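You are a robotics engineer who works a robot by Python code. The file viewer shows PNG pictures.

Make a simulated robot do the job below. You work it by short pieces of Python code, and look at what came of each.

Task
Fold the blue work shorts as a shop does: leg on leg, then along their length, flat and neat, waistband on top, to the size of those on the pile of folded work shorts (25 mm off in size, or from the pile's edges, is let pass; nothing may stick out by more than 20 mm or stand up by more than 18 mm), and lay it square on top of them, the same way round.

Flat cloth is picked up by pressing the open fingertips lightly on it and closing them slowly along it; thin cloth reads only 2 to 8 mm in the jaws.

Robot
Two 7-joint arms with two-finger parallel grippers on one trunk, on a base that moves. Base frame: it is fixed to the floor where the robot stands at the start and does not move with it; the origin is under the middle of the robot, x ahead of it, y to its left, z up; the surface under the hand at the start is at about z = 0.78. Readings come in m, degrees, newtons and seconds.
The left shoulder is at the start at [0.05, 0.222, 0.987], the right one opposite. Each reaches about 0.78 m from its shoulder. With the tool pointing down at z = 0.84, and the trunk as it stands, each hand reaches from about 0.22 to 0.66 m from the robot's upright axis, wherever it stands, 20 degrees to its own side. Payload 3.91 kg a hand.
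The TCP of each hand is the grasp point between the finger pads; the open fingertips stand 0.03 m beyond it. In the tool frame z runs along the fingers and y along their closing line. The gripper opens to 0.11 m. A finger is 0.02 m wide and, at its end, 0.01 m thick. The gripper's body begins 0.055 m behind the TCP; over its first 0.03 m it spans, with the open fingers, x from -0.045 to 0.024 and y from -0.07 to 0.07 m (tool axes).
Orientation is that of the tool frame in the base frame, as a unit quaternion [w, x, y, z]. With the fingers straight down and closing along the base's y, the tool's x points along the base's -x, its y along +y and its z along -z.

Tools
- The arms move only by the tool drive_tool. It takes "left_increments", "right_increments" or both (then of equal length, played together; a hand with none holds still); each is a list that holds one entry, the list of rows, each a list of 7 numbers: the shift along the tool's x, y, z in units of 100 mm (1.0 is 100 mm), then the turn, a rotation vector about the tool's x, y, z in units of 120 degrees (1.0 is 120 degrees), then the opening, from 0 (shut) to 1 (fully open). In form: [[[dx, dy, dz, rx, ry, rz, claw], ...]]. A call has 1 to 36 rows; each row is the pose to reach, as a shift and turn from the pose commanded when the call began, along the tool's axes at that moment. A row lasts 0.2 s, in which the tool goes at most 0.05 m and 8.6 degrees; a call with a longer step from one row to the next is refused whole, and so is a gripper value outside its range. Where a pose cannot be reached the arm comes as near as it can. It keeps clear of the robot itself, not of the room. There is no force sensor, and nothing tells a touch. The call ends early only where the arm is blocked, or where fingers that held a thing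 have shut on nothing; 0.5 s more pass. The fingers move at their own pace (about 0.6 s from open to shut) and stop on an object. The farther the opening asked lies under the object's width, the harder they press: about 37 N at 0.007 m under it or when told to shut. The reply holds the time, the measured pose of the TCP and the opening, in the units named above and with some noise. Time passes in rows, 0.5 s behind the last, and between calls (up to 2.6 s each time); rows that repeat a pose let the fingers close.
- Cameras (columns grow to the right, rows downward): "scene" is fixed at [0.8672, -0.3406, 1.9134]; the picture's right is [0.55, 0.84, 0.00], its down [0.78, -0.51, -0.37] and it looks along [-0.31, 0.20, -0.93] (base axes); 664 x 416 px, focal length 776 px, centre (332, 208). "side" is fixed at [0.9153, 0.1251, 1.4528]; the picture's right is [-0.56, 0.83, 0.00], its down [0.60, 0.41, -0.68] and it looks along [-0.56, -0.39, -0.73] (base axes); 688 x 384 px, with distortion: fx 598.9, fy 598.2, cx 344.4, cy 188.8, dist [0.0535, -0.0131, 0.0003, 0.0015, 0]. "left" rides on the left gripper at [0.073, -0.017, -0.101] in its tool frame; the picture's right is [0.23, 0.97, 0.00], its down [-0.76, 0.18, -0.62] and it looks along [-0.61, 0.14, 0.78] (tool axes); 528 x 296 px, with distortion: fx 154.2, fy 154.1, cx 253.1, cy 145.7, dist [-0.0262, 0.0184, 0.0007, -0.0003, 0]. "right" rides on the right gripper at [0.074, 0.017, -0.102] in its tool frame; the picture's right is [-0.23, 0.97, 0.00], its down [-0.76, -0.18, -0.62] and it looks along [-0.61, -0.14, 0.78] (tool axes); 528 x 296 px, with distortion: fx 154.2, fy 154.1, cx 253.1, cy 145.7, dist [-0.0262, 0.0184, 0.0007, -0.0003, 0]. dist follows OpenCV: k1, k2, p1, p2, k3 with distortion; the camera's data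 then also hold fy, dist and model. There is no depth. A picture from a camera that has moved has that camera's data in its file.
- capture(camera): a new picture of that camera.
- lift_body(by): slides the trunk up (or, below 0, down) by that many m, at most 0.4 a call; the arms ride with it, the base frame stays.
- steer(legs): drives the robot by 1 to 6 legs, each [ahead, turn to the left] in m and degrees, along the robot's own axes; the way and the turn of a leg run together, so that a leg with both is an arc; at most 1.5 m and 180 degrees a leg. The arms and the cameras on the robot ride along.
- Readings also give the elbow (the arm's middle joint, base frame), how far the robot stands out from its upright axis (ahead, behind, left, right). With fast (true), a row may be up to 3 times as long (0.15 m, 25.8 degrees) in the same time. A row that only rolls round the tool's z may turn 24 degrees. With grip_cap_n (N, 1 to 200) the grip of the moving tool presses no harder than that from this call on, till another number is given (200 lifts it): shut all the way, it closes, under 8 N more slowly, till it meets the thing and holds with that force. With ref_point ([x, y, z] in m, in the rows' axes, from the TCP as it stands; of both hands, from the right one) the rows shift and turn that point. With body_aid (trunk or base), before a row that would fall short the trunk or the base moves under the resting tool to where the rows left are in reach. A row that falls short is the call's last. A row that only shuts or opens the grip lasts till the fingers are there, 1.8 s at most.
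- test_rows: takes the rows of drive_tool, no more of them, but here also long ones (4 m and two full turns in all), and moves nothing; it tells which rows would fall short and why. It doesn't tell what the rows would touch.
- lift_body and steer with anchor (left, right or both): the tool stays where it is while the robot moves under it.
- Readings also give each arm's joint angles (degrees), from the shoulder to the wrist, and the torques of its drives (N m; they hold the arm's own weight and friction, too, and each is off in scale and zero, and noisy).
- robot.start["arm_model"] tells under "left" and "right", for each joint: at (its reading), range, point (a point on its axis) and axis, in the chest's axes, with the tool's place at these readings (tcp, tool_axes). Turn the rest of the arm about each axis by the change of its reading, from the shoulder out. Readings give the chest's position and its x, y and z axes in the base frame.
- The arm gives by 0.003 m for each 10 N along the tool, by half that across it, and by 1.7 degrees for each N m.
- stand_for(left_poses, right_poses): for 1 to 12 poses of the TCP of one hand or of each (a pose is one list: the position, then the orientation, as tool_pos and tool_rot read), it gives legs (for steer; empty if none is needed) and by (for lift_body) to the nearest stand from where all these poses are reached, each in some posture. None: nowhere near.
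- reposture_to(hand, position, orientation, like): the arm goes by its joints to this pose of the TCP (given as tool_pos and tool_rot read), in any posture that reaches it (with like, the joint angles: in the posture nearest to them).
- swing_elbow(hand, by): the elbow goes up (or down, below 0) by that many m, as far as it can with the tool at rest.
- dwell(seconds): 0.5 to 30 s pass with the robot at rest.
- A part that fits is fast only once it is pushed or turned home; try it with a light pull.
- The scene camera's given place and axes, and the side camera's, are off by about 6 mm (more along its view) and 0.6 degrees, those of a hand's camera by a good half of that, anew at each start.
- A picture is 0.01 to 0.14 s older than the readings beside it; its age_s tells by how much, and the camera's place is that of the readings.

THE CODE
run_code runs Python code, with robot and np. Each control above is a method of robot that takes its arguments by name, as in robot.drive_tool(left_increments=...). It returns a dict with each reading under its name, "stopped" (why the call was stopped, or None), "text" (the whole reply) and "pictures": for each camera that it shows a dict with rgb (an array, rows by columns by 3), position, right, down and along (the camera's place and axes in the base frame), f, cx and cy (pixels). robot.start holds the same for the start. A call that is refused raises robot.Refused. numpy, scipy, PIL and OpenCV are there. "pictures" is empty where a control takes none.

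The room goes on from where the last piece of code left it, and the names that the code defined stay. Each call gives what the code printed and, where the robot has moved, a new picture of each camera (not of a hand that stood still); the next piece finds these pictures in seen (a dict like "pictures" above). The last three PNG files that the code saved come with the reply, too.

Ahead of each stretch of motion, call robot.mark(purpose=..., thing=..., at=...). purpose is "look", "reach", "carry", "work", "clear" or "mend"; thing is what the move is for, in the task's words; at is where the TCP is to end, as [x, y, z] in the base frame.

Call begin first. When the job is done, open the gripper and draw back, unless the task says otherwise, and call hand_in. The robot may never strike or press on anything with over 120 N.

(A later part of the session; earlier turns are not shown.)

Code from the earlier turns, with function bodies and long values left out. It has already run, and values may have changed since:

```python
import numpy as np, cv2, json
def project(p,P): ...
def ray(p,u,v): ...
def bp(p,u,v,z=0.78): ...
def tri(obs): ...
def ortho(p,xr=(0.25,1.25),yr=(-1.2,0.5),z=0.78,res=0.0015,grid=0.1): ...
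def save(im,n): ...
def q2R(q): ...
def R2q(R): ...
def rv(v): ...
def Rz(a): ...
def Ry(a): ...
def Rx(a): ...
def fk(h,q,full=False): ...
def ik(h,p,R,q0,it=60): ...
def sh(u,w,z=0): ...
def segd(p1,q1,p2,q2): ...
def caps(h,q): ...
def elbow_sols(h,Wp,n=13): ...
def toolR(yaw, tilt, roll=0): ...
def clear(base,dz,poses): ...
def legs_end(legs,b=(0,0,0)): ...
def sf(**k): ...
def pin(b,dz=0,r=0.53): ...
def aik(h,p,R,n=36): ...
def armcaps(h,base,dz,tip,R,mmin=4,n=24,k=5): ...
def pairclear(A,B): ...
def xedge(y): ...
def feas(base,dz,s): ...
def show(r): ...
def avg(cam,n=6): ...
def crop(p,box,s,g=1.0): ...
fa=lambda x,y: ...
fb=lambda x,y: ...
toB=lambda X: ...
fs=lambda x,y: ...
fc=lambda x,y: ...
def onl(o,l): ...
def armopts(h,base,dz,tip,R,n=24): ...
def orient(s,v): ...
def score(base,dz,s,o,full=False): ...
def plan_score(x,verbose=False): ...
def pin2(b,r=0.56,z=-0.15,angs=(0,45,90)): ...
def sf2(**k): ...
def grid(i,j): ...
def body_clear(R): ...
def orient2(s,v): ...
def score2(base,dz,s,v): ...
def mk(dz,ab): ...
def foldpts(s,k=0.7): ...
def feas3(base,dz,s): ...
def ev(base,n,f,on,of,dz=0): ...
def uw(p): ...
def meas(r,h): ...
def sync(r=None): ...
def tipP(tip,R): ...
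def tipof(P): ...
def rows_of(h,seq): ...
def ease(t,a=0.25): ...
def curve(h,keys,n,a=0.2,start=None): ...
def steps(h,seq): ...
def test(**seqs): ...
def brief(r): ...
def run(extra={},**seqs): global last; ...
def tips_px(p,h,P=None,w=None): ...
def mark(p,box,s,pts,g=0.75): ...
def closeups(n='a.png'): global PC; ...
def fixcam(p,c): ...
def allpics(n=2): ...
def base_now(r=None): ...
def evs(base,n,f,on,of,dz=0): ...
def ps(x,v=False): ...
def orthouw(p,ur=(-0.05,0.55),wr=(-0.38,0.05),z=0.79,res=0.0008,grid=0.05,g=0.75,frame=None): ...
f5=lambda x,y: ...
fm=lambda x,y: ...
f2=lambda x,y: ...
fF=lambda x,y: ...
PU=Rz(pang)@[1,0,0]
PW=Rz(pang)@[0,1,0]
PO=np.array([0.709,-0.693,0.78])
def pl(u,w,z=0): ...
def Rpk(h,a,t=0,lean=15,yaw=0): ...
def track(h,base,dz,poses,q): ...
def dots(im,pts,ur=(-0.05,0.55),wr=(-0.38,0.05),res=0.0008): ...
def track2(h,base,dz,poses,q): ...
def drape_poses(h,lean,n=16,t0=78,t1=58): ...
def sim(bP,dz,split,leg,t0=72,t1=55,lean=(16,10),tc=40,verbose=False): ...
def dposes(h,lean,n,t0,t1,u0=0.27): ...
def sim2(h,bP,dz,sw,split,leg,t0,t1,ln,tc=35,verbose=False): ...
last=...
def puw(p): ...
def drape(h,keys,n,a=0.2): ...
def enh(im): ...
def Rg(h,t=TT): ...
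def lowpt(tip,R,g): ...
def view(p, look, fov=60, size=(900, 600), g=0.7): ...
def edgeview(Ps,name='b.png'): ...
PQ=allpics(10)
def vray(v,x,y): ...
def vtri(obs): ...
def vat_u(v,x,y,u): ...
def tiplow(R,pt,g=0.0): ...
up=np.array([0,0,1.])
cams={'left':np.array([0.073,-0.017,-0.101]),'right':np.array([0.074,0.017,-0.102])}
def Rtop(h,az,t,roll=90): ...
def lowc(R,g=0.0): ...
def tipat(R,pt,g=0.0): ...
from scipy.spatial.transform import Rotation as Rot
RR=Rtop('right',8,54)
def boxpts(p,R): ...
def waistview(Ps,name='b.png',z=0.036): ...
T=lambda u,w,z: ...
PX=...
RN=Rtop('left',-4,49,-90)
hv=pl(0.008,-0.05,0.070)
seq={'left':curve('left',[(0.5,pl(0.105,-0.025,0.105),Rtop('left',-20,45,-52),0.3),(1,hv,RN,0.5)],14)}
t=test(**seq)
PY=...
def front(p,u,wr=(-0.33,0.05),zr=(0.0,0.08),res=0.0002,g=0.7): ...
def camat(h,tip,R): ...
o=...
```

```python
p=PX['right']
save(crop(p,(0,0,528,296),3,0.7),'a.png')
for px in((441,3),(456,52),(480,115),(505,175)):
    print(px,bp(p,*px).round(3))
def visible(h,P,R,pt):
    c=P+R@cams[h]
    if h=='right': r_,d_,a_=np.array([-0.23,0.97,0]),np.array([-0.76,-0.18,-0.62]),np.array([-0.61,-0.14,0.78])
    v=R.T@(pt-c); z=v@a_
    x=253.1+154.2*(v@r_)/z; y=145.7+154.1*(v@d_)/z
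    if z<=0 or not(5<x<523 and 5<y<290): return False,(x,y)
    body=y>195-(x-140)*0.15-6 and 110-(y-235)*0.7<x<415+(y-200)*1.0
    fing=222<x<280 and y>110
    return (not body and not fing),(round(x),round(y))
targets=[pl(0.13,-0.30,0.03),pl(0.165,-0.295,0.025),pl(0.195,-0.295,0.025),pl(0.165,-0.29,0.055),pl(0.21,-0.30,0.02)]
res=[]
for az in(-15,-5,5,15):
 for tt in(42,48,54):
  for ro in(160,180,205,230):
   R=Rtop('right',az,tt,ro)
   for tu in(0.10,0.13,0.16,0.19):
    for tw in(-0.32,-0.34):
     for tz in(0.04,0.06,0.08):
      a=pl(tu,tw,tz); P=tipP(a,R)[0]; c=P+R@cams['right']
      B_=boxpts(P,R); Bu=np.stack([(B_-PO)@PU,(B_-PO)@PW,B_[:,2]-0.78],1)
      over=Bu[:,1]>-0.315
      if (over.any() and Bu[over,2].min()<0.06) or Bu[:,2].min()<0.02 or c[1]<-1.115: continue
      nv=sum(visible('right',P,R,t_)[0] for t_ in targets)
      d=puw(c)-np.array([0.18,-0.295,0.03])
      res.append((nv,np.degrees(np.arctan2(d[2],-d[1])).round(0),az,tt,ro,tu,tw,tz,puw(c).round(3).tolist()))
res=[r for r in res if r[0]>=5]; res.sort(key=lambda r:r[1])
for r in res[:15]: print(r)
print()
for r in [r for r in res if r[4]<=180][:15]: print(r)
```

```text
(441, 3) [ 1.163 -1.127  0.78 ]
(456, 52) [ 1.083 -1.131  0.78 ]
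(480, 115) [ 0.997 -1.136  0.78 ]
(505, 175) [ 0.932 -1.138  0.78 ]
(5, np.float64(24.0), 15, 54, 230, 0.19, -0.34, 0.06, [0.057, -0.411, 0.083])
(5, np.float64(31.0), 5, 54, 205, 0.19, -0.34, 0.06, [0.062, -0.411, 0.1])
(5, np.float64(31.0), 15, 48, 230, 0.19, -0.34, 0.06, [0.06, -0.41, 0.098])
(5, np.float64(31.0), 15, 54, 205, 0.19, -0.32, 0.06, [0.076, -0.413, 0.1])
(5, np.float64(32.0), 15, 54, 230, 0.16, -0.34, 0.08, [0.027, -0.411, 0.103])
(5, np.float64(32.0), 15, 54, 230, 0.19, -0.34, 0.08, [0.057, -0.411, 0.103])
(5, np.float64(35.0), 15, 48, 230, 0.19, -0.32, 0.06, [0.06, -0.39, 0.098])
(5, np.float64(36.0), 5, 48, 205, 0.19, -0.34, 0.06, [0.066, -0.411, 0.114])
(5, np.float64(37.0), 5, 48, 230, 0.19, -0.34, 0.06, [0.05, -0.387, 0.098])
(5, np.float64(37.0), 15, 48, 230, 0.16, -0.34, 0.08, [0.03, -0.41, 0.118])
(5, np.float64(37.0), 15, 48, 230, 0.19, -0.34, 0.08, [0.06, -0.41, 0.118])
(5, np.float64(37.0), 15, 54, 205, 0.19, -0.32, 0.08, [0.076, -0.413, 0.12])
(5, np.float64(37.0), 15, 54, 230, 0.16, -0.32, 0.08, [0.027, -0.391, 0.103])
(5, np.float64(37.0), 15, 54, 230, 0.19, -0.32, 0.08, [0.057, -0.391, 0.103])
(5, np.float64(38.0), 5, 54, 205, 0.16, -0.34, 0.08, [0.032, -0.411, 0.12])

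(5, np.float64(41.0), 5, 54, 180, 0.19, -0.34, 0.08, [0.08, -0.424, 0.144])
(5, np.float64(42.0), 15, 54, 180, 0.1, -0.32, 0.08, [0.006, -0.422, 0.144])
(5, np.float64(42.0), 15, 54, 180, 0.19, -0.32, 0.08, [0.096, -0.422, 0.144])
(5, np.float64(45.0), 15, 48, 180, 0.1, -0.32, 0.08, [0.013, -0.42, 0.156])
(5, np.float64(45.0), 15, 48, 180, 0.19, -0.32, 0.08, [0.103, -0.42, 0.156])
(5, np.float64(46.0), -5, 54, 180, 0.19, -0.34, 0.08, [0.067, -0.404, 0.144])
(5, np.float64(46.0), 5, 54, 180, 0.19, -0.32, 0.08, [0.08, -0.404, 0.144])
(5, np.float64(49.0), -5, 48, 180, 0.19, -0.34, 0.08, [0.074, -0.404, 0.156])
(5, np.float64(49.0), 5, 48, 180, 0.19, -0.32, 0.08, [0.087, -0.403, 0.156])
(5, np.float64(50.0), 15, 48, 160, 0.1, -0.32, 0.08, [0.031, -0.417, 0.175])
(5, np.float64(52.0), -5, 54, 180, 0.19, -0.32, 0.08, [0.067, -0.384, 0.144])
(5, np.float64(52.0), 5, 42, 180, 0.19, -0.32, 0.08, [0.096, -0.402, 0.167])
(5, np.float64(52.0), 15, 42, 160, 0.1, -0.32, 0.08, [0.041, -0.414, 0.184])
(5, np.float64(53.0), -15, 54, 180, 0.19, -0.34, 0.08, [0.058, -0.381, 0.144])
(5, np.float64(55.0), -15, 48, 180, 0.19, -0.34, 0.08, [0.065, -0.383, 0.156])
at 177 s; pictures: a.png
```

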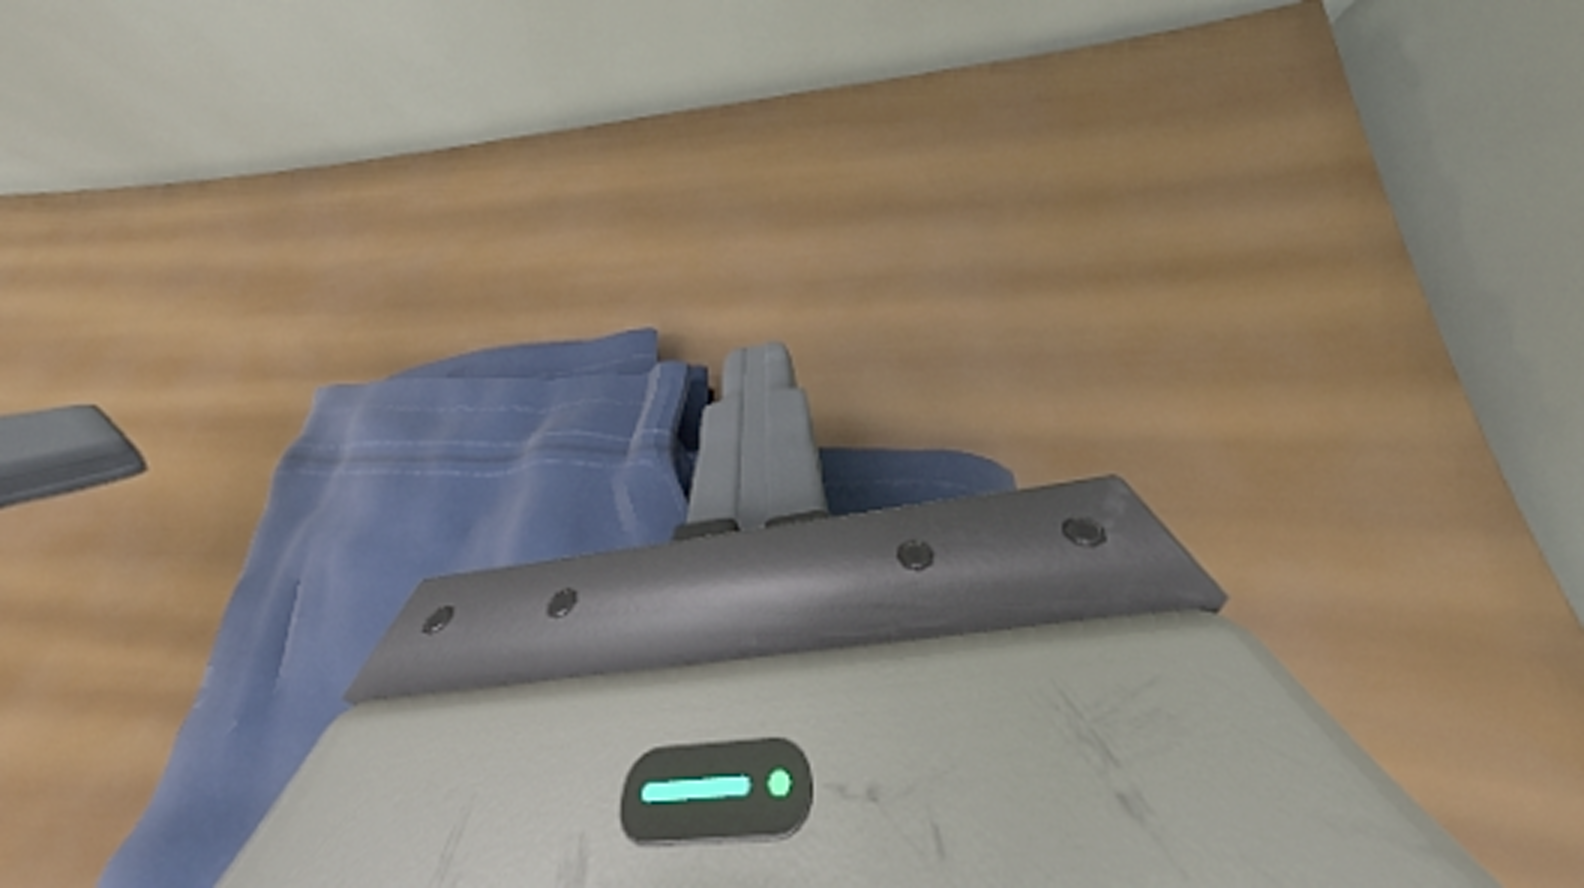

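```python
def Rmix(A,B,f): return A@Rot.from_rotvec(Rot.from_matrix(A.T@B).as_rotvec()*f).as_matrix()
RH=Rtop('right',8,50,200); a=pl(0.185,-0.338,0.065)
sr=curve('right',[(0.5,pl(0.21,-0.29,0.105),Rmix(RR,RH,0.5),0),(1,a,RH,0)],17)
o,q=track2('right',base_now(),0.18,[(tipof(x[:2]),x[1]) for x in sr],last['right_joint angles'])
for x in o[1::3]: print(x)
for s in sr[1::3]:
    Bu=np.array([puw(p) for p in boxpts(*s[:2])]); print(Bu[Bu[:,2].argmin()],(s[0]+s[1]@cams['right']).round(3))
p1=tipat(RN,pl(0.005,-0.046,0.031),0.5)
sl=curve('left',[(1,p1,RN,0.5)],8); sl=[sl[0]]*0+sl+[sl[-1]]*9
seq={'left':sl,'right':sr}
t=test(**seq)
print(camat('left',p1,RN))
```

```text
([53, 13, -24, 41, -136, 38, -17], [0.5, -0.93, 1.0], 28, np.float64(0.0))
([52, 15, -18, 45, -138, 44, 3], [0.49, -0.94, 1.0], 26, np.float64(0.0))
([52, 16, -12, 46, -140, 48, 23], [0.49, -0.94, 1.0], 24, np.float64(0.0))
([52, 16, -5, 45, -141, 51, 42], [0.49, -0.95, 1.0], 23, np.float64(0.0))
([51, 15, 1, 40, -141, 51, 58], [0.49, -0.95, 1.0], 23, np.float64(0.0))
([52, 15, 4, 37, -141, 50, 65], [0.49, -0.95, 1.0], 23, np.float64(0.0))
[ 0.1415 -0.3068  0.0836] [ 0.899 -0.938  0.991]
[ 0.117  -0.3137  0.0894] [ 0.892 -0.993  1.002]
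[ 0.0959 -0.3097  0.0917] [ 0.875 -1.043  0.993]
[ 0.0831 -0.2992  0.0909] [ 0.851 -1.08   0.965]
[ 0.0808 -0.3576  0.0771] [ 0.824 -1.101  0.921]
[ 0.0732 -0.3523  0.063 ] [ 0.811 -1.105  0.898]
{'left': (np.float64(0.005), np.float64(0.0)), 'right': (np.float64(0.014), np.float64(8.1))}
every row is in reach
[-0.136  -0.0532  0.0694]
at 177 s; pictures: scene, side
```

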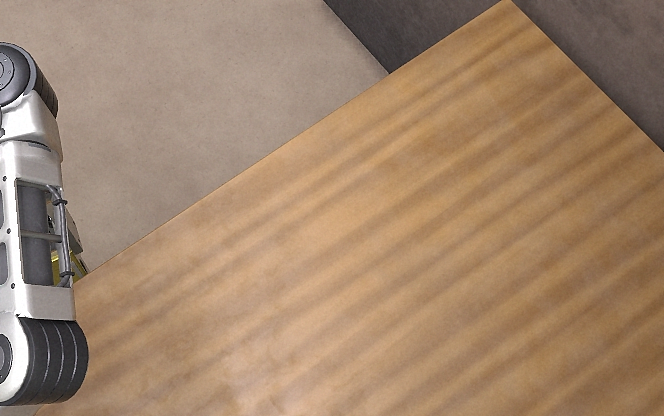

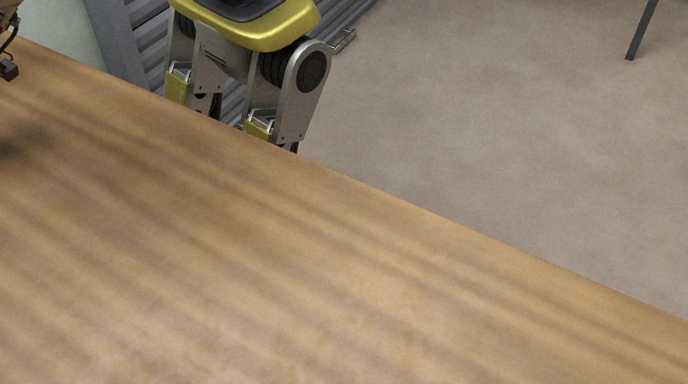

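```python
robot.mark(purpose='work',thing='near fold and hem corner of the blue work shorts',at=list(map(float,seq['left'][-1][0])))
run(**seq)
PZ=allpics(14)
A,va=view(PZ['right'],pl(0.14,-0.28,0.03),70,(1600,900),0.6)
save(enh(A),'a.png')
save(np.vstack([front(PZ['left'],u) for u in(0.226,0.008)]),'b.png')
```

```text
t 180.9 stopped: None base [0.2349, -0.6215, -6.0] chest [0.2343, -0.6177, 1.1669]
  left tip [ 0.724  -0.7378  0.8191] err mm [-0.4  0.5  0.6] deg 0.1 w 0.055 q [85.9, -11.8, -127.1, 82.4, -139.3, 74.7, -54.4] tq [10.98, -0.7, 6.13, -1.27, -0.61, 0.21, 0.06] elbow [0.584, -0.508, 1.134]
  right tip [ 0.9218 -1.015   0.8449] err mm [ 0.6 -0.3 -0.2] deg 0.3 w 0.0 q [51.7, 15.5, 3.5, 37.1, -140.2, 50.1, 64.8] tq [14.06, 2.65, 0.69, 5.57, 0.35, -0.58, 0.02] elbow [0.488, -0.949, 1.005]
   left joints allow a turn about the tool's z of : [130.0, -250.0]
   right joints allow a turn about the tool's z of : [120.0, -240.0]
at 181 s; pictures: scene, right, left, side, a.png, b.png
```

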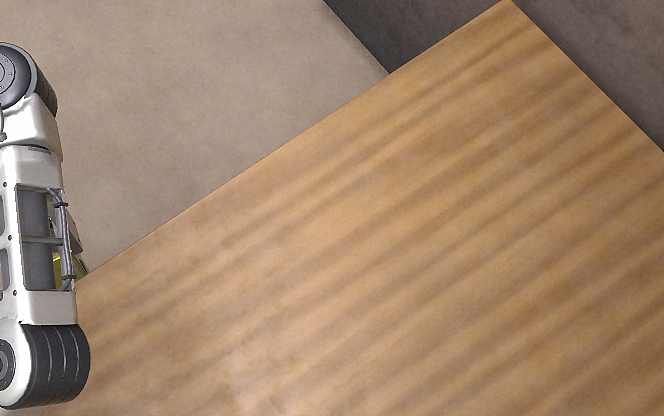

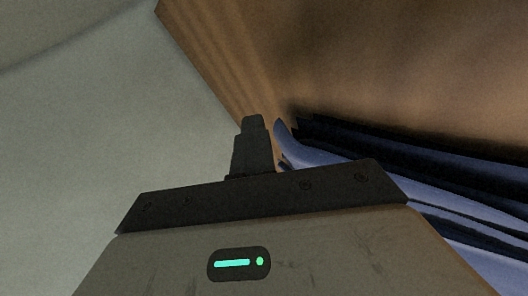

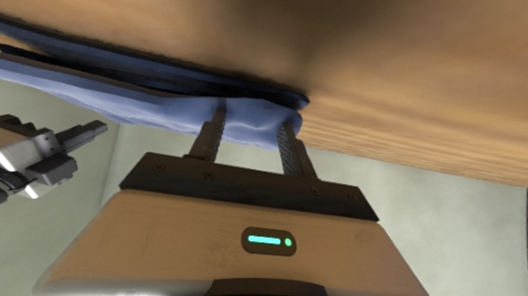

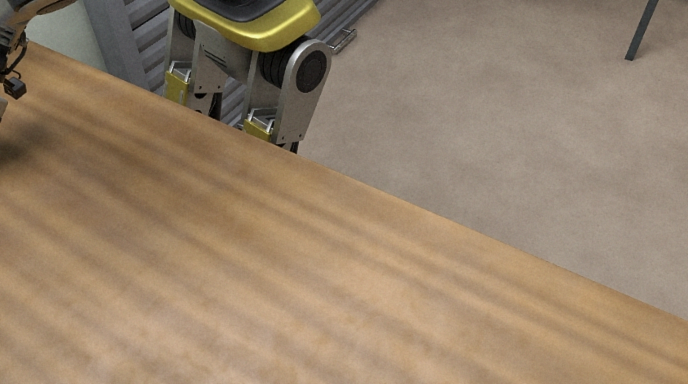

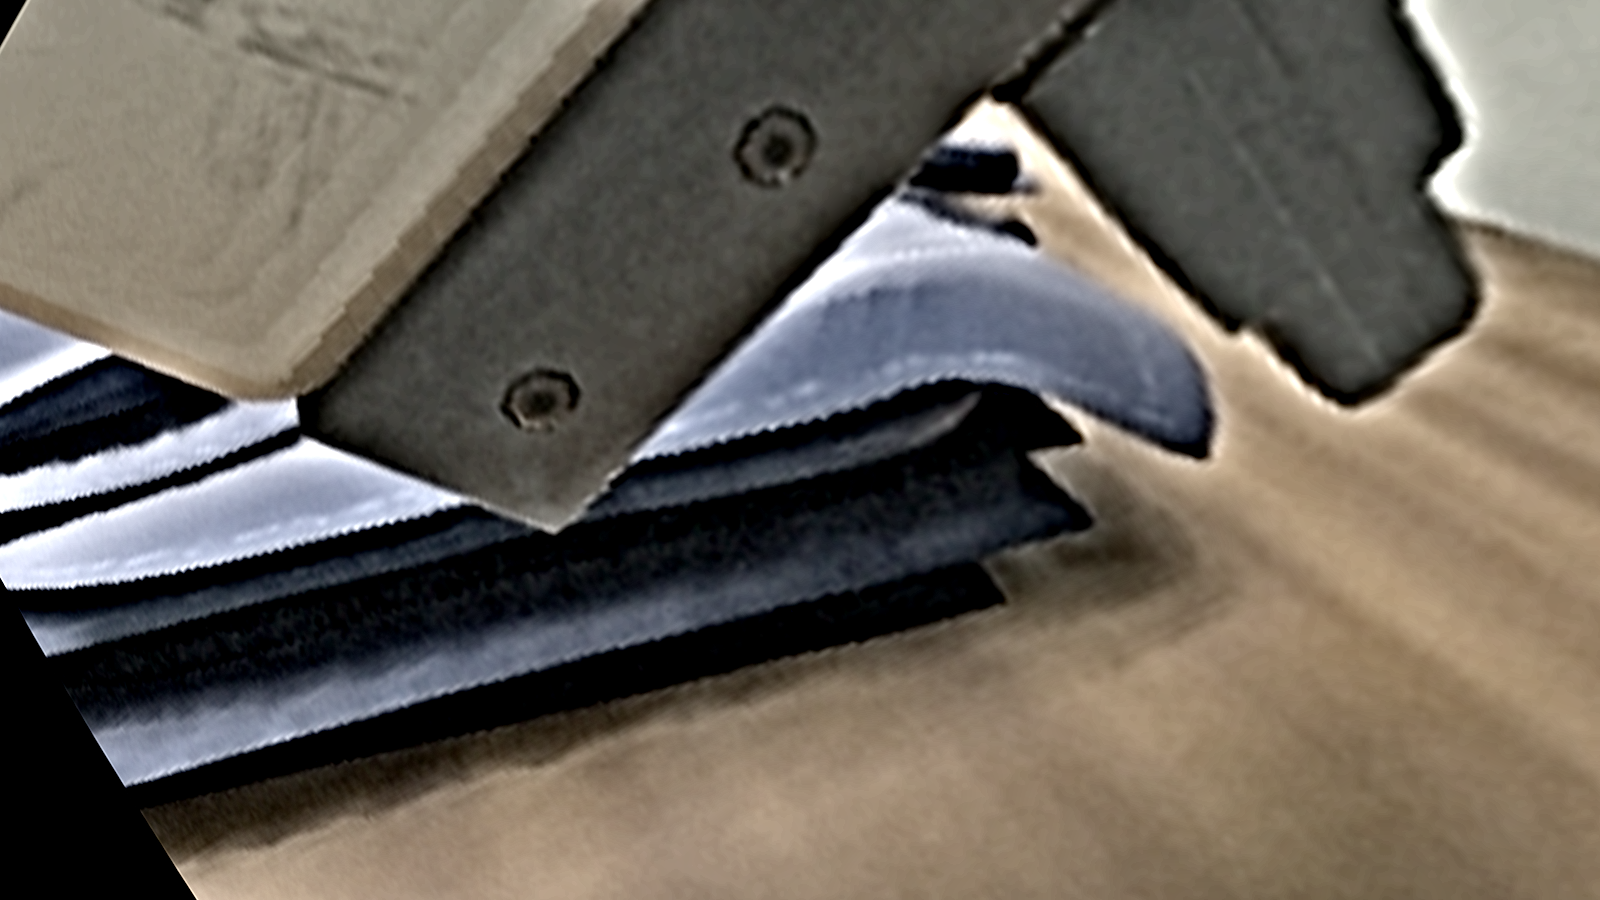

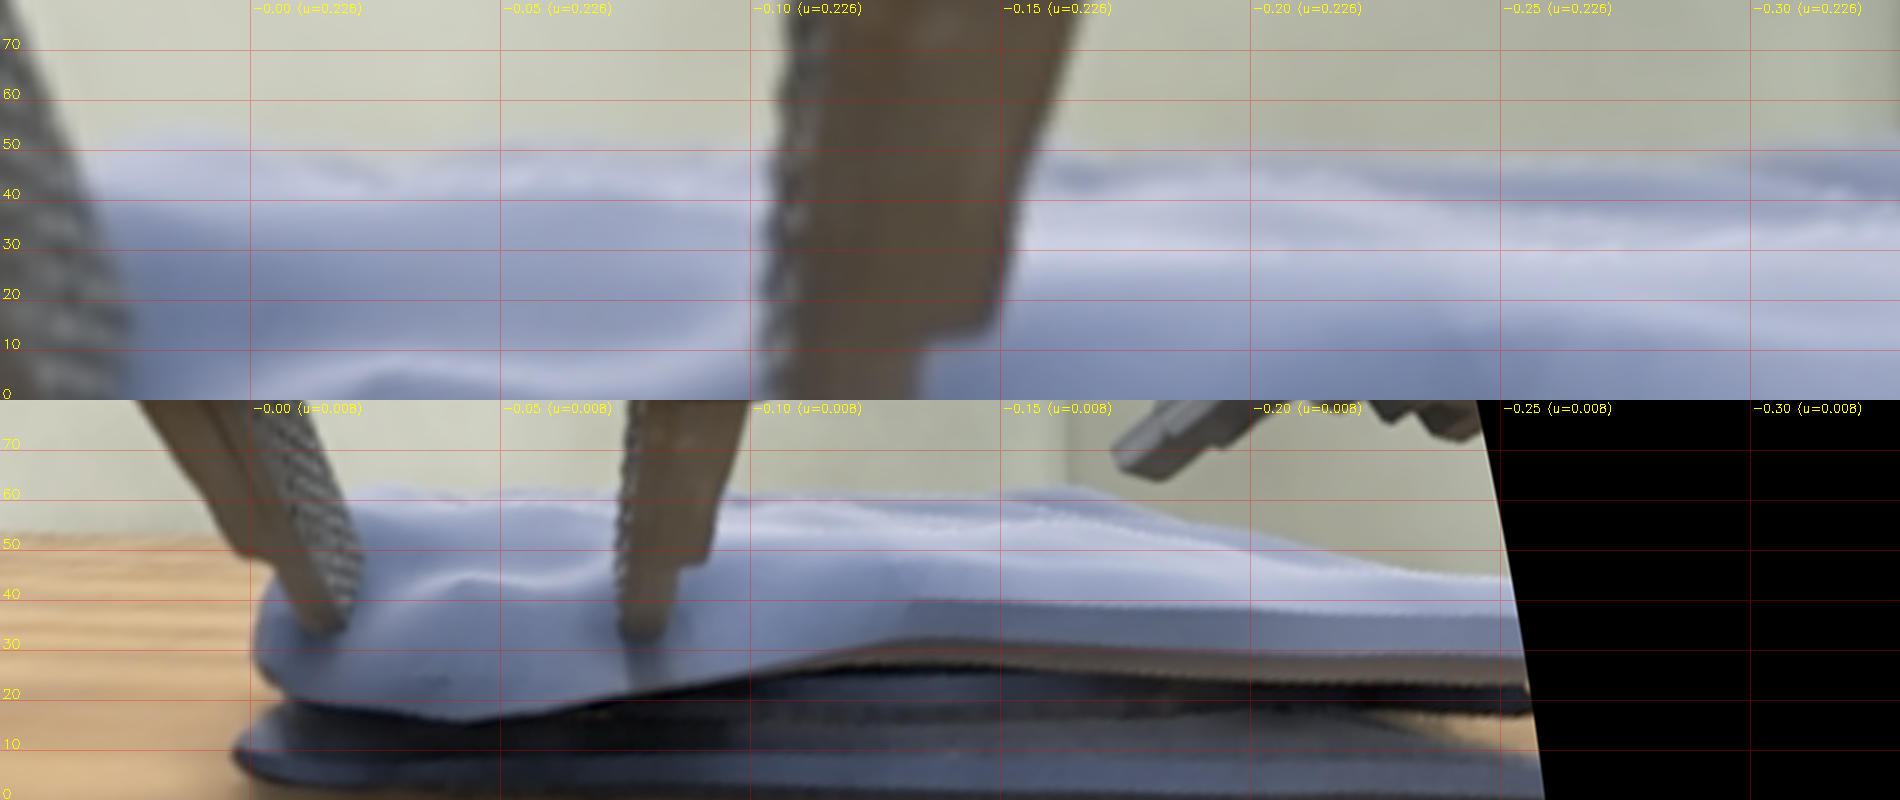

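```python
pr=fixcam(avg('right',40),'right')
A,va=view(pr,pl(0.185,-0.295,0.028),32,(1500,1000),0.42)
save(A,'a.png')
def vat_z(v,x,y,z):
    c,d=vray(v,x,y); t=(0.78+z-c[2])/d[2]; return puw(c+t*d)
def vat_w(v,x,y,w):
    c,d=vray(v,x,y); t=(w-(c-PO)@PW)/(d@PW); return puw(c+t*d)
def side(p,w,ur=(-0.03,0.28),zr=(-0.005,0.07),res=0.0002,g=0.5):
    us=np.arange(ur[0],ur[1],res); zs=np.arange(zr[1],zr[0],-res); Z,Ug=np.meshgrid(zs,us,indexing='ij')
    Pn=PO+w*PW+Ug[...,None]*PU+Z[...,None]*np.array([0,0,1.])
    uv=project(p,Pn).astype(np.float32)
    im=cv2.remap(np.ascontiguousarray((255*(p['rgb']/255.)**g).astype(np.uint8)),uv[...,0],uv[...,1],cv2.INTER_CUBIC); ov=im.copy()
    for z in np.arange(0,zr[1],0.01):
        r_=int(round((zr[1]-z)/res)); cv2.line(ov,(0,r_),(im.shape[1],r_),(255,0,0),1)
        for I in(im,ov): cv2.putText(I,f'{z*1000:.0f}',(2,r_-2),0,0.45,(255,255,0),1)
    for u in np.arange(0,ur[1],0.02):
        c=int(round((u-ur[0])/res)); cv2.line(ov,(c,0),(c,im.shape[0]),(255,0,0),1)
        for I in(im,ov): cv2.putText(I,f'{u:.2f}',(c+2,12),0,0.4,(255,255,0),1)
    return cv2.addWeighted(im,0.75,ov,0.25,0)
save(np.vstack([side(pr,-0.29),side(pr,-0.302)]),'b.png'); print(puw(pr['position']))
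```

```text
[ 0.0677 -0.4193  0.1174]
at 181 s; pictures: a.png, b.png
```

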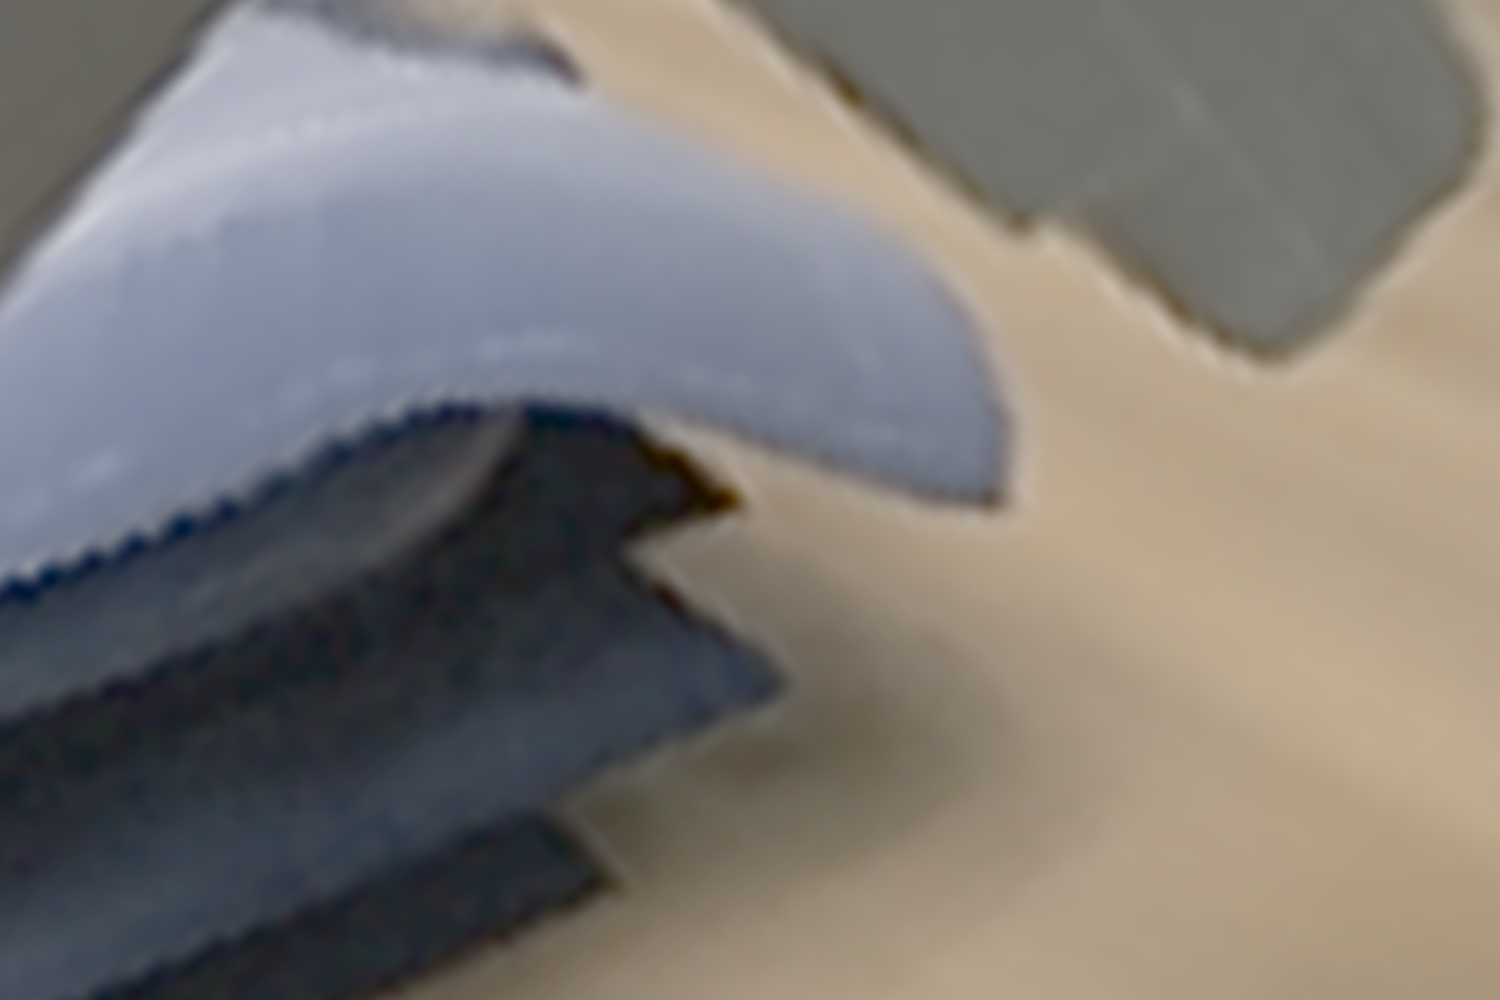

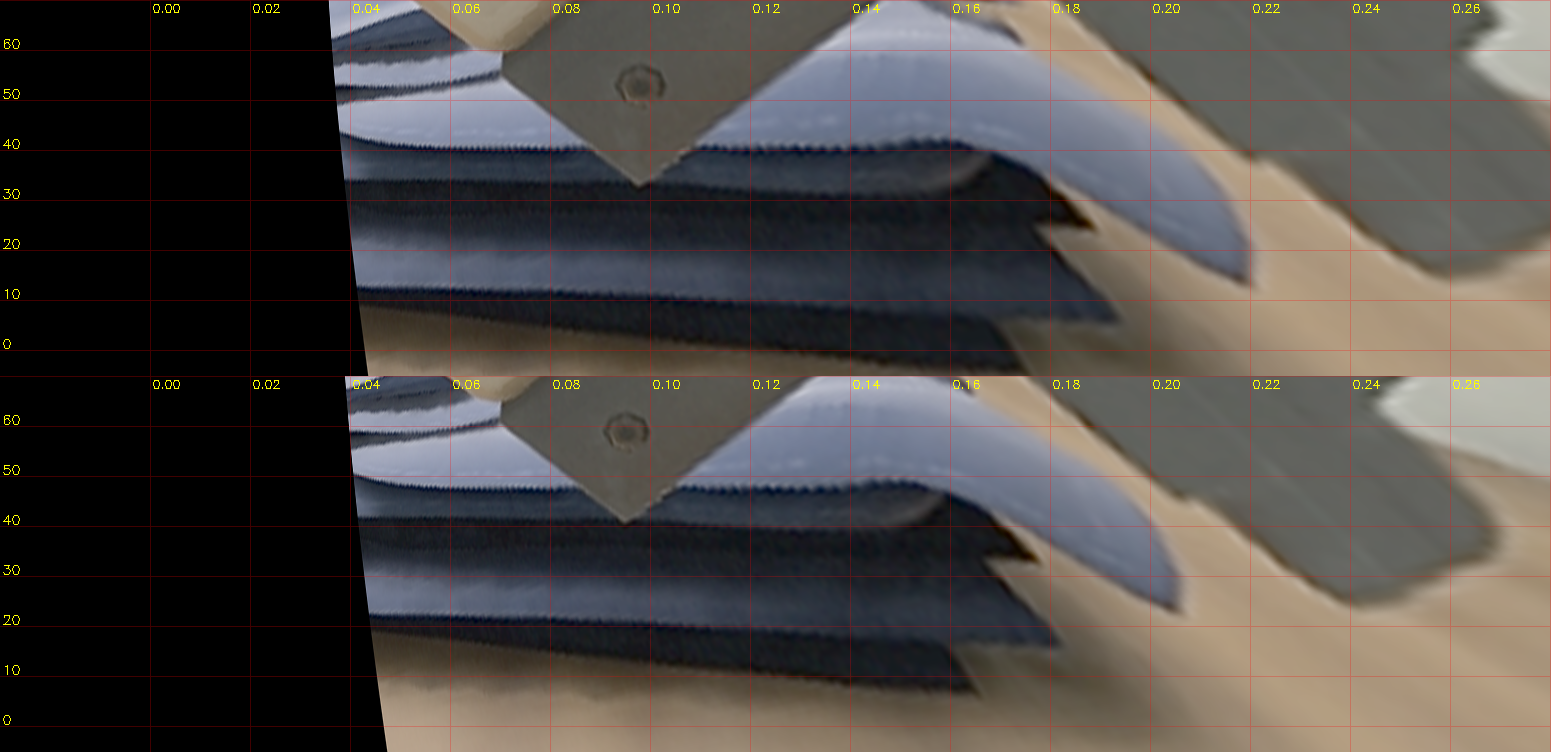

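```python
def spat(R,pt,g=1.0):
    "tip centre such that the lower finger's lowest end edge (middle) is at pt"
    y=R[:,1]*(-np.sign(R[2,1])); return np.asarray(pt)-y*(0.010+g*0.055)
am=robot.start['arm_model']['right']
print(am.keys() if isinstance(am,dict) else am)
for az,tt in((20,70),(25,70),(30,66),(25,75)):
    R=Rtop('right',az,tt,180)
    k=[(0.5,spat(R,pl(0.125,-0.33,0.026)),R,1),(0.7,spat(R,pl(0.14,-0.275,0.033)),R,1),(1,spat(R,pl(0.22,-0.295,0.028)),R,1)]
    s=curve('right',k,20,a=0)
    o,q=track2('right',base_now(),0.18,[(tipof(x[:2]),x[1]) for x in s],last['right_joint angles'])
    print(az,tt)
    for i in(9,13,19): print('  ',o[i],'cam',(s[i][0]+s[i][1]@cams['right']).round(3),'wrist',(tipof(s[i][:2])-0.25*R[:,2]).round(3))
```

```text
dict_keys(['at', 'range', 'point', 'axis', 'slides', 'tcp', 'tool_axes', 'P', 'A', 'q0', 'rg', 'T', 'R0'])
20 70
   ([37, 18, 12, 51, -109, 54, 17], [0.44, -0.96, 0.95], 41, np.float64(0.0)) cam [ 0.794 -1.124  0.896] wrist [ 0.667 -1.101  0.953]
   ([35, 13, 8, 59, -116, 51, 26], [0.43, -0.93, 0.94], 36, np.float64(0.0)) cam [ 0.804 -1.068  0.903] wrist [ 0.678 -1.044  0.96 ]
   ([58, 14, -4, 19, -96, 40, 4], [0.51, -0.94, 1.03], 17, np.float64(0.02)) cam [ 0.886 -1.081  0.898] wrist [ 0.759 -1.058  0.955]
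25 70
   ([41, 19, 13, 44, -107, 59, 10], [0.45, -0.97, 0.97], 42, np.float64(0.0)) cam [ 0.804 -1.129  0.896] wrist [ 0.676 -1.117  0.953]
   ([38, 14, 9, 54, -112, 56, 19], [0.44, -0.94, 0.95], 37, np.float64(0.0)) cam [ 0.814 -1.073  0.903] wrist [ 0.686 -1.061  0.96 ]
   ([66, 13, 0, 4, -93, 46, -8], [0.52, -0.94, 1.07], 2, np.float64(0.03)) cam [ 0.896 -1.087  0.898] wrist [ 0.768 -1.074  0.955]
30 66
   ([48, 20, 11, 35, -110, 64, 8], [0.47, -0.97, 0.99], 33, np.float64(0.0)) cam [ 0.82  -1.13   0.904] wrist [ 0.695 -1.127  0.967]
   ([43, 15, 8, 47, -114, 61, 17], [0.46, -0.95, 0.97], 38, np.float64(0.0)) cam [ 0.83  -1.074  0.911] wrist [ 0.705 -1.071  0.974]
   ([67, 14, -8, 4, -94, 49, -4], [0.53, -0.94, 1.07], 2, np.float64(0.042)) cam [ 0.911 -1.087  0.906] wrist [ 0.786 -1.084  0.969]
25 75
   ([40, 19, 16, 43, -102, 60, 4], [0.44, -0.96, 0.97], 41, np.float64(0.0)) cam [ 0.797 -1.133  0.887] wrist [ 0.665 -1.123  0.933]
   ([36, 13, 12, 53, -106, 55, 12], [0.44, -0.94, 0.95], 36, np.float64(0.0)) cam [ 0.808 -1.077  0.894] wrist [ 0.676 -1.067  0.94 ]
   ([64, 14, 6, 4, -91, 48, -15], [0.52, -0.95, 1.06], 2, np.float64(0.03)) cam [ 0.889 -1.09   0.889] wrist [ 0.757 -1.08   0.935]
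at 181 s; pictures: none, as the robot has not moved
```

```python
ims=[];vs=[]
for p in (PY['left'],PQ['right'],PZ['right'],PX['right']):
    c=p['position']; A,v=view(p,np.array([1.17,-1.18,c[2]]),60,(450,700),0.8); ims.append(enh(A)); vs.append(v); print(c.round(3))
save(np.hstack(ims),'a.png')
```

```text
[ 0.575 -0.762  0.88 ]
[ 0.593 -0.884  0.921]
[ 0.811 -1.105  0.897]
[ 0.901 -0.925  0.985]
at 181 s; pictures: a.png
```

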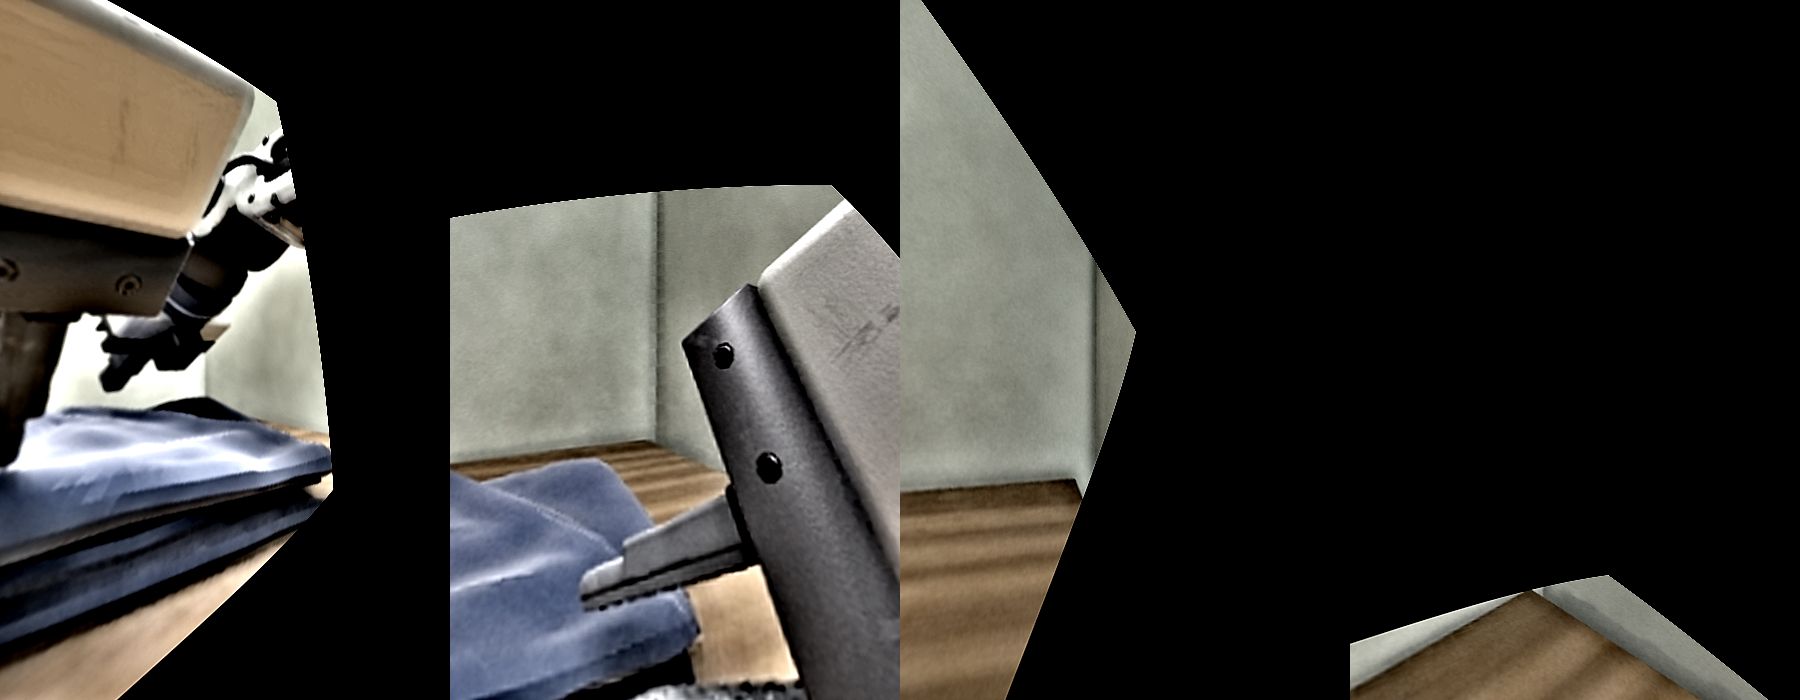

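```python
obs=[(vs[0],205,350),(vs[1],657-450,350),(vs[2],1093-900,350),(vs[3],1546-1350,592)]
A_=np.zeros((2,2)); b=np.zeros(2)
for o in obs:
    c,d=vray(*o); d2=d[:2]/np.linalg.norm(d[:2]); M=np.eye(2)-np.outer(d2,d2); A_+=M; b+=M@c[:2]
X=np.linalg.solve(A_,b); print(X)
for o in obs:
    c,d=vray(*o); print((c+d*(X[0]-c[0])/d[0]).round(3))
for x,y in((1075,479),(1083,497)):
    c,d=vray(vs[2],x-900,y); print('table',(c+d*(0.78-c[2])/d[2]).round(3))
print(np.round(am['P'],3),np.round(am['T'],3))
```

```text
[ 1.18342609 -1.15105556]
[ 1.183 -1.144  0.88 ]
[ 1.183 -1.153  0.921]
[ 1.183 -1.151  0.897]
[ 1.183 -1.155  0.759]
table [ 1.167 -1.133  0.78 ]
table [ 1.122 -1.136  0.78 ]
[[ 0.05  -0.158  0.   ]
 [ 0.05  -0.222  0.   ]
 [ 0.078 -0.294  0.045]
 [ 0.161 -0.452  0.155]
 [ 0.246 -0.421  0.184]
 [ 0.411 -0.324  0.224]
 [ 0.411 -0.324  0.17 ]] [ 0.411 -0.324  0.034]
at 181 s; pictures: none, as the robot has not moved
```

```python
def fingerpts(P,R,g,which='low'):
    sg=-np.sign(R[2,1]) if which=='low' else np.sign(R[2,1])
    w=g*0.055
    pts=[[x,sg*(w+t),z] for x in(-0.01,0.01) for (z,th) in((0.03,0.01),(0.012,0.015),(-0.02,0.018),(-0.05,0.022)) for t in(0,th)]
    return P+np.array(pts)@R.T
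def U3(Ps): return np.stack([(Ps-PO)@PU,(Ps-PO)@PW,Ps[:,2]-0.78],1)
wally=lambda x: -1.151-0.062*(1.183-x)
RS=Rtop('right',18,68,178)
pre=spat(RS,pl(0.128,-0.319,0.026))
sr=curve('right',[(0.55,pl(0.165,-0.330,0.092),Rmix(RH,RS,0.6),0.6),(1,pre,RS,1.0)],10)
o,q=track2('right',base_now(),0.18,[(tipof(x[:2]),x[1]) for x in sr],last['right_joint angles'])
for s,x in zip(sr,o):
    F=U3(fingerpts(s[0],s[1],s[2])); B_=U3(boxpts(*s[:2])); c=s[0]+s[1]@cams['right']; Bo=B_[B_[:,1]>-0.31]
    print('fing maxw %.3f minz %.3f'%(F[:,1].max(),F[:,2].min()),'body z over cloth %.3f'%(Bo[:,2].min() if len(Bo) else 9),'cam-wall %.3f'%(c[1]-wally(c[0])),x)
hv2=tipat(RN,pl(0.012,-0.135,0.066),0.5)
sl=curve('left',[(0.4,p1+up*0.032,RN,0.5),(1,hv2,RN,0.5)],10)
seq={'left':sl,'right':sr}; t=test(**seq)
o,q=track2('left',base_now(),0.18,[(tipof(x[:2]),x[1]) for x in sl],last['left_joint angles']); print(o[-1])
```

```text
fing maxw -0.325 minz 0.056 body z over cloth 0.076 cam-wall 0.068 ([51, 16, 4, 39, -140, 51, 64], [0.48, -0.95, 1.0], 24, np.float64(0.0))
fing maxw -0.324 minz 0.059 body z over cloth 0.084 cam-wall 0.066 ([48, 16, 4, 43, -138, 51, 61], [0.48, -0.95, 0.99], 26, np.float64(0.0))
fing maxw -0.322 minz 0.061 body z over cloth 0.084 cam-wall 0.063 ([46, 17, 5, 47, -135, 52, 56], [0.47, -0.95, 0.98], 29, np.float64(0.0))
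fing maxw -0.321 minz 0.060 body z over cloth 0.083 cam-wall 0.061 ([44, 17, 6, 50, -131, 52, 51], [0.46, -0.96, 0.98], 33, np.float64(0.0))
fing maxw -0.320 minz 0.056 body z over cloth 0.079 cam-wall 0.059 ([42, 17, 6, 52, -127, 52, 45], [0.45, -0.96, 0.97], 37, np.float64(0.0))
fing maxw -0.319 minz 0.050 body z over cloth 0.073 cam-wall 0.059 ([40, 18, 7, 53, -124, 52, 39], [0.45, -0.96, 0.96], 40, np.float64(0.0))
fing maxw -0.316 minz 0.044 body z over cloth 0.067 cam-wall 0.061 ([39, 18, 8, 54, -121, 52, 34], [0.44, -0.96, 0.96], 41, np.float64(0.0))
fing maxw -0.312 minz 0.036 body z over cloth 0.060 cam-wall 0.064 ([37, 17, 8, 55, -117, 52, 29], [0.44, -0.95, 0.95], 40, np.float64(0.0))
fing maxw -0.309 minz 0.028 body z over cloth 0.054 cam-wall 0.067 ([36, 17, 9, 56, -115, 52, 24], [0.43, -0.95, 0.95], 40, np.float64(0.0))
fing maxw -0.308 minz 0.026 body z over cloth 0.052 cam-wall 0.068 ([36, 17, 9, 56, -114, 52, 23], [0.43, -0.95, 0.95], 40, np.float64(0.0))
{'left': (np.float64(0.025), np.float64(0.0)), 'right': (np.float64(0.009), np.float64(4.6))}
every row is in reach
([73, -21, -106, 59, -149, 79, -77], [0.55, -0.55, 1.08], 2, np.float64(0.0))
at 181 s; pictures: scene, side
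```

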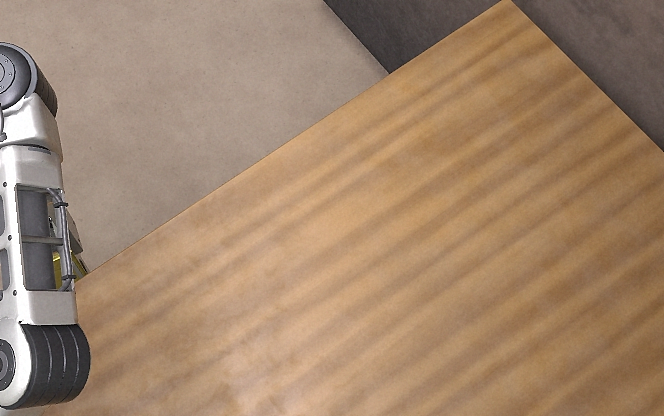

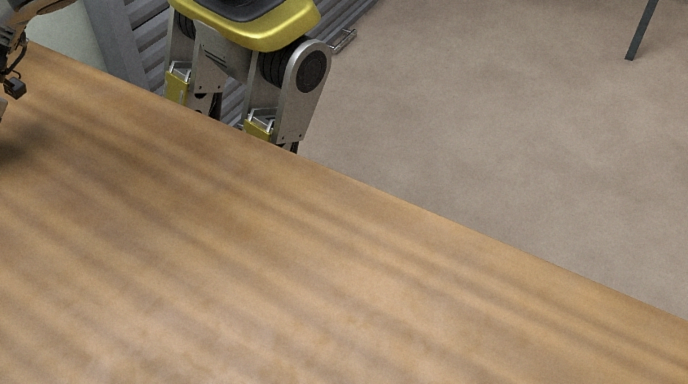

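```python
RN2=Rtop('left',-14,48,-90)
hv2=tipat(RN2,pl(0.012,-0.135,0.066),0.5)
sl=curve('left',[(0.4,p1+up*0.032,RN,0.5),(1,hv2,RN2,0.5)],10)
seq={'left':sl,'right':sr}; t=test(**seq)
o,q=track2('left',base_now(),0.18,[(tipof(x[:2]),x[1]) for x in sl],last['left_joint angles']); print(o[-1])
if 'every row' in t['text']:
    robot.mark(purpose='reach',thing='rolled hem corner of the blue work shorts',at=list(map(float,seq['right'][-1][0])))
    run(**seq)
    Q1=allpics(20)
    A,va=view(Q1['right'],pl(0.15,-0.295,0.035),60,(1500,900),0.5)
    save(A,'a.png'); print(puw(Q1['right']['position']),puw(Q1['left']['position']))
    save(np.vstack([front(Q1['left'],u) for u in(0.226,0.06,0.008)]),'b.png')
```

```text
{'left': (np.float64(0.025), np.float64(2.1)), 'right': (np.float64(0.009), np.float64(4.6))}
every row is in reach
([87, -20, -123, 67, -134, 65, -71], [0.57, -0.55, 1.14], 3, np.float64(0.0))
t 183.4 stopped: None base [0.2349, -0.6215, -6.0] chest [0.2344, -0.6176, 1.1661]
  left tip [ 0.7381 -0.8276  0.8536] err mm [-0.5 -0.1  0.2] deg 0.1 w 0.055 q [85.3, -19.4, -119.9, 67.4, -136.0, 66.9, -72.7] tq [11.63, -0.62, 6.16, -1.31, -0.88, -0.03, 0.1] elbow [0.567, -0.545, 1.133]
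  right tip [ 0.8849 -0.9889  0.8665] err mm [0.6 0.2 0.3] deg 0.2 w 0.11 q [35.9, 15.9, 11.0, 56.1, -116.0, 52.6, 22.4] tq [12.29, 3.96, 0.94, 5.68, 0.59, -0.35, 0.03] elbow [0.433, -0.948, 0.947]
   left joints allow a turn about the tool's z of : [100.0, -260.0]
   right joints allow a turn about the tool's z of : [170.0, -200.0]
[ 0.0524 -0.4197  0.1224] [-0.1273 -0.1186  0.107 ]
at 183 s; pictures: scene, right, left, side, a.png, b.png
```

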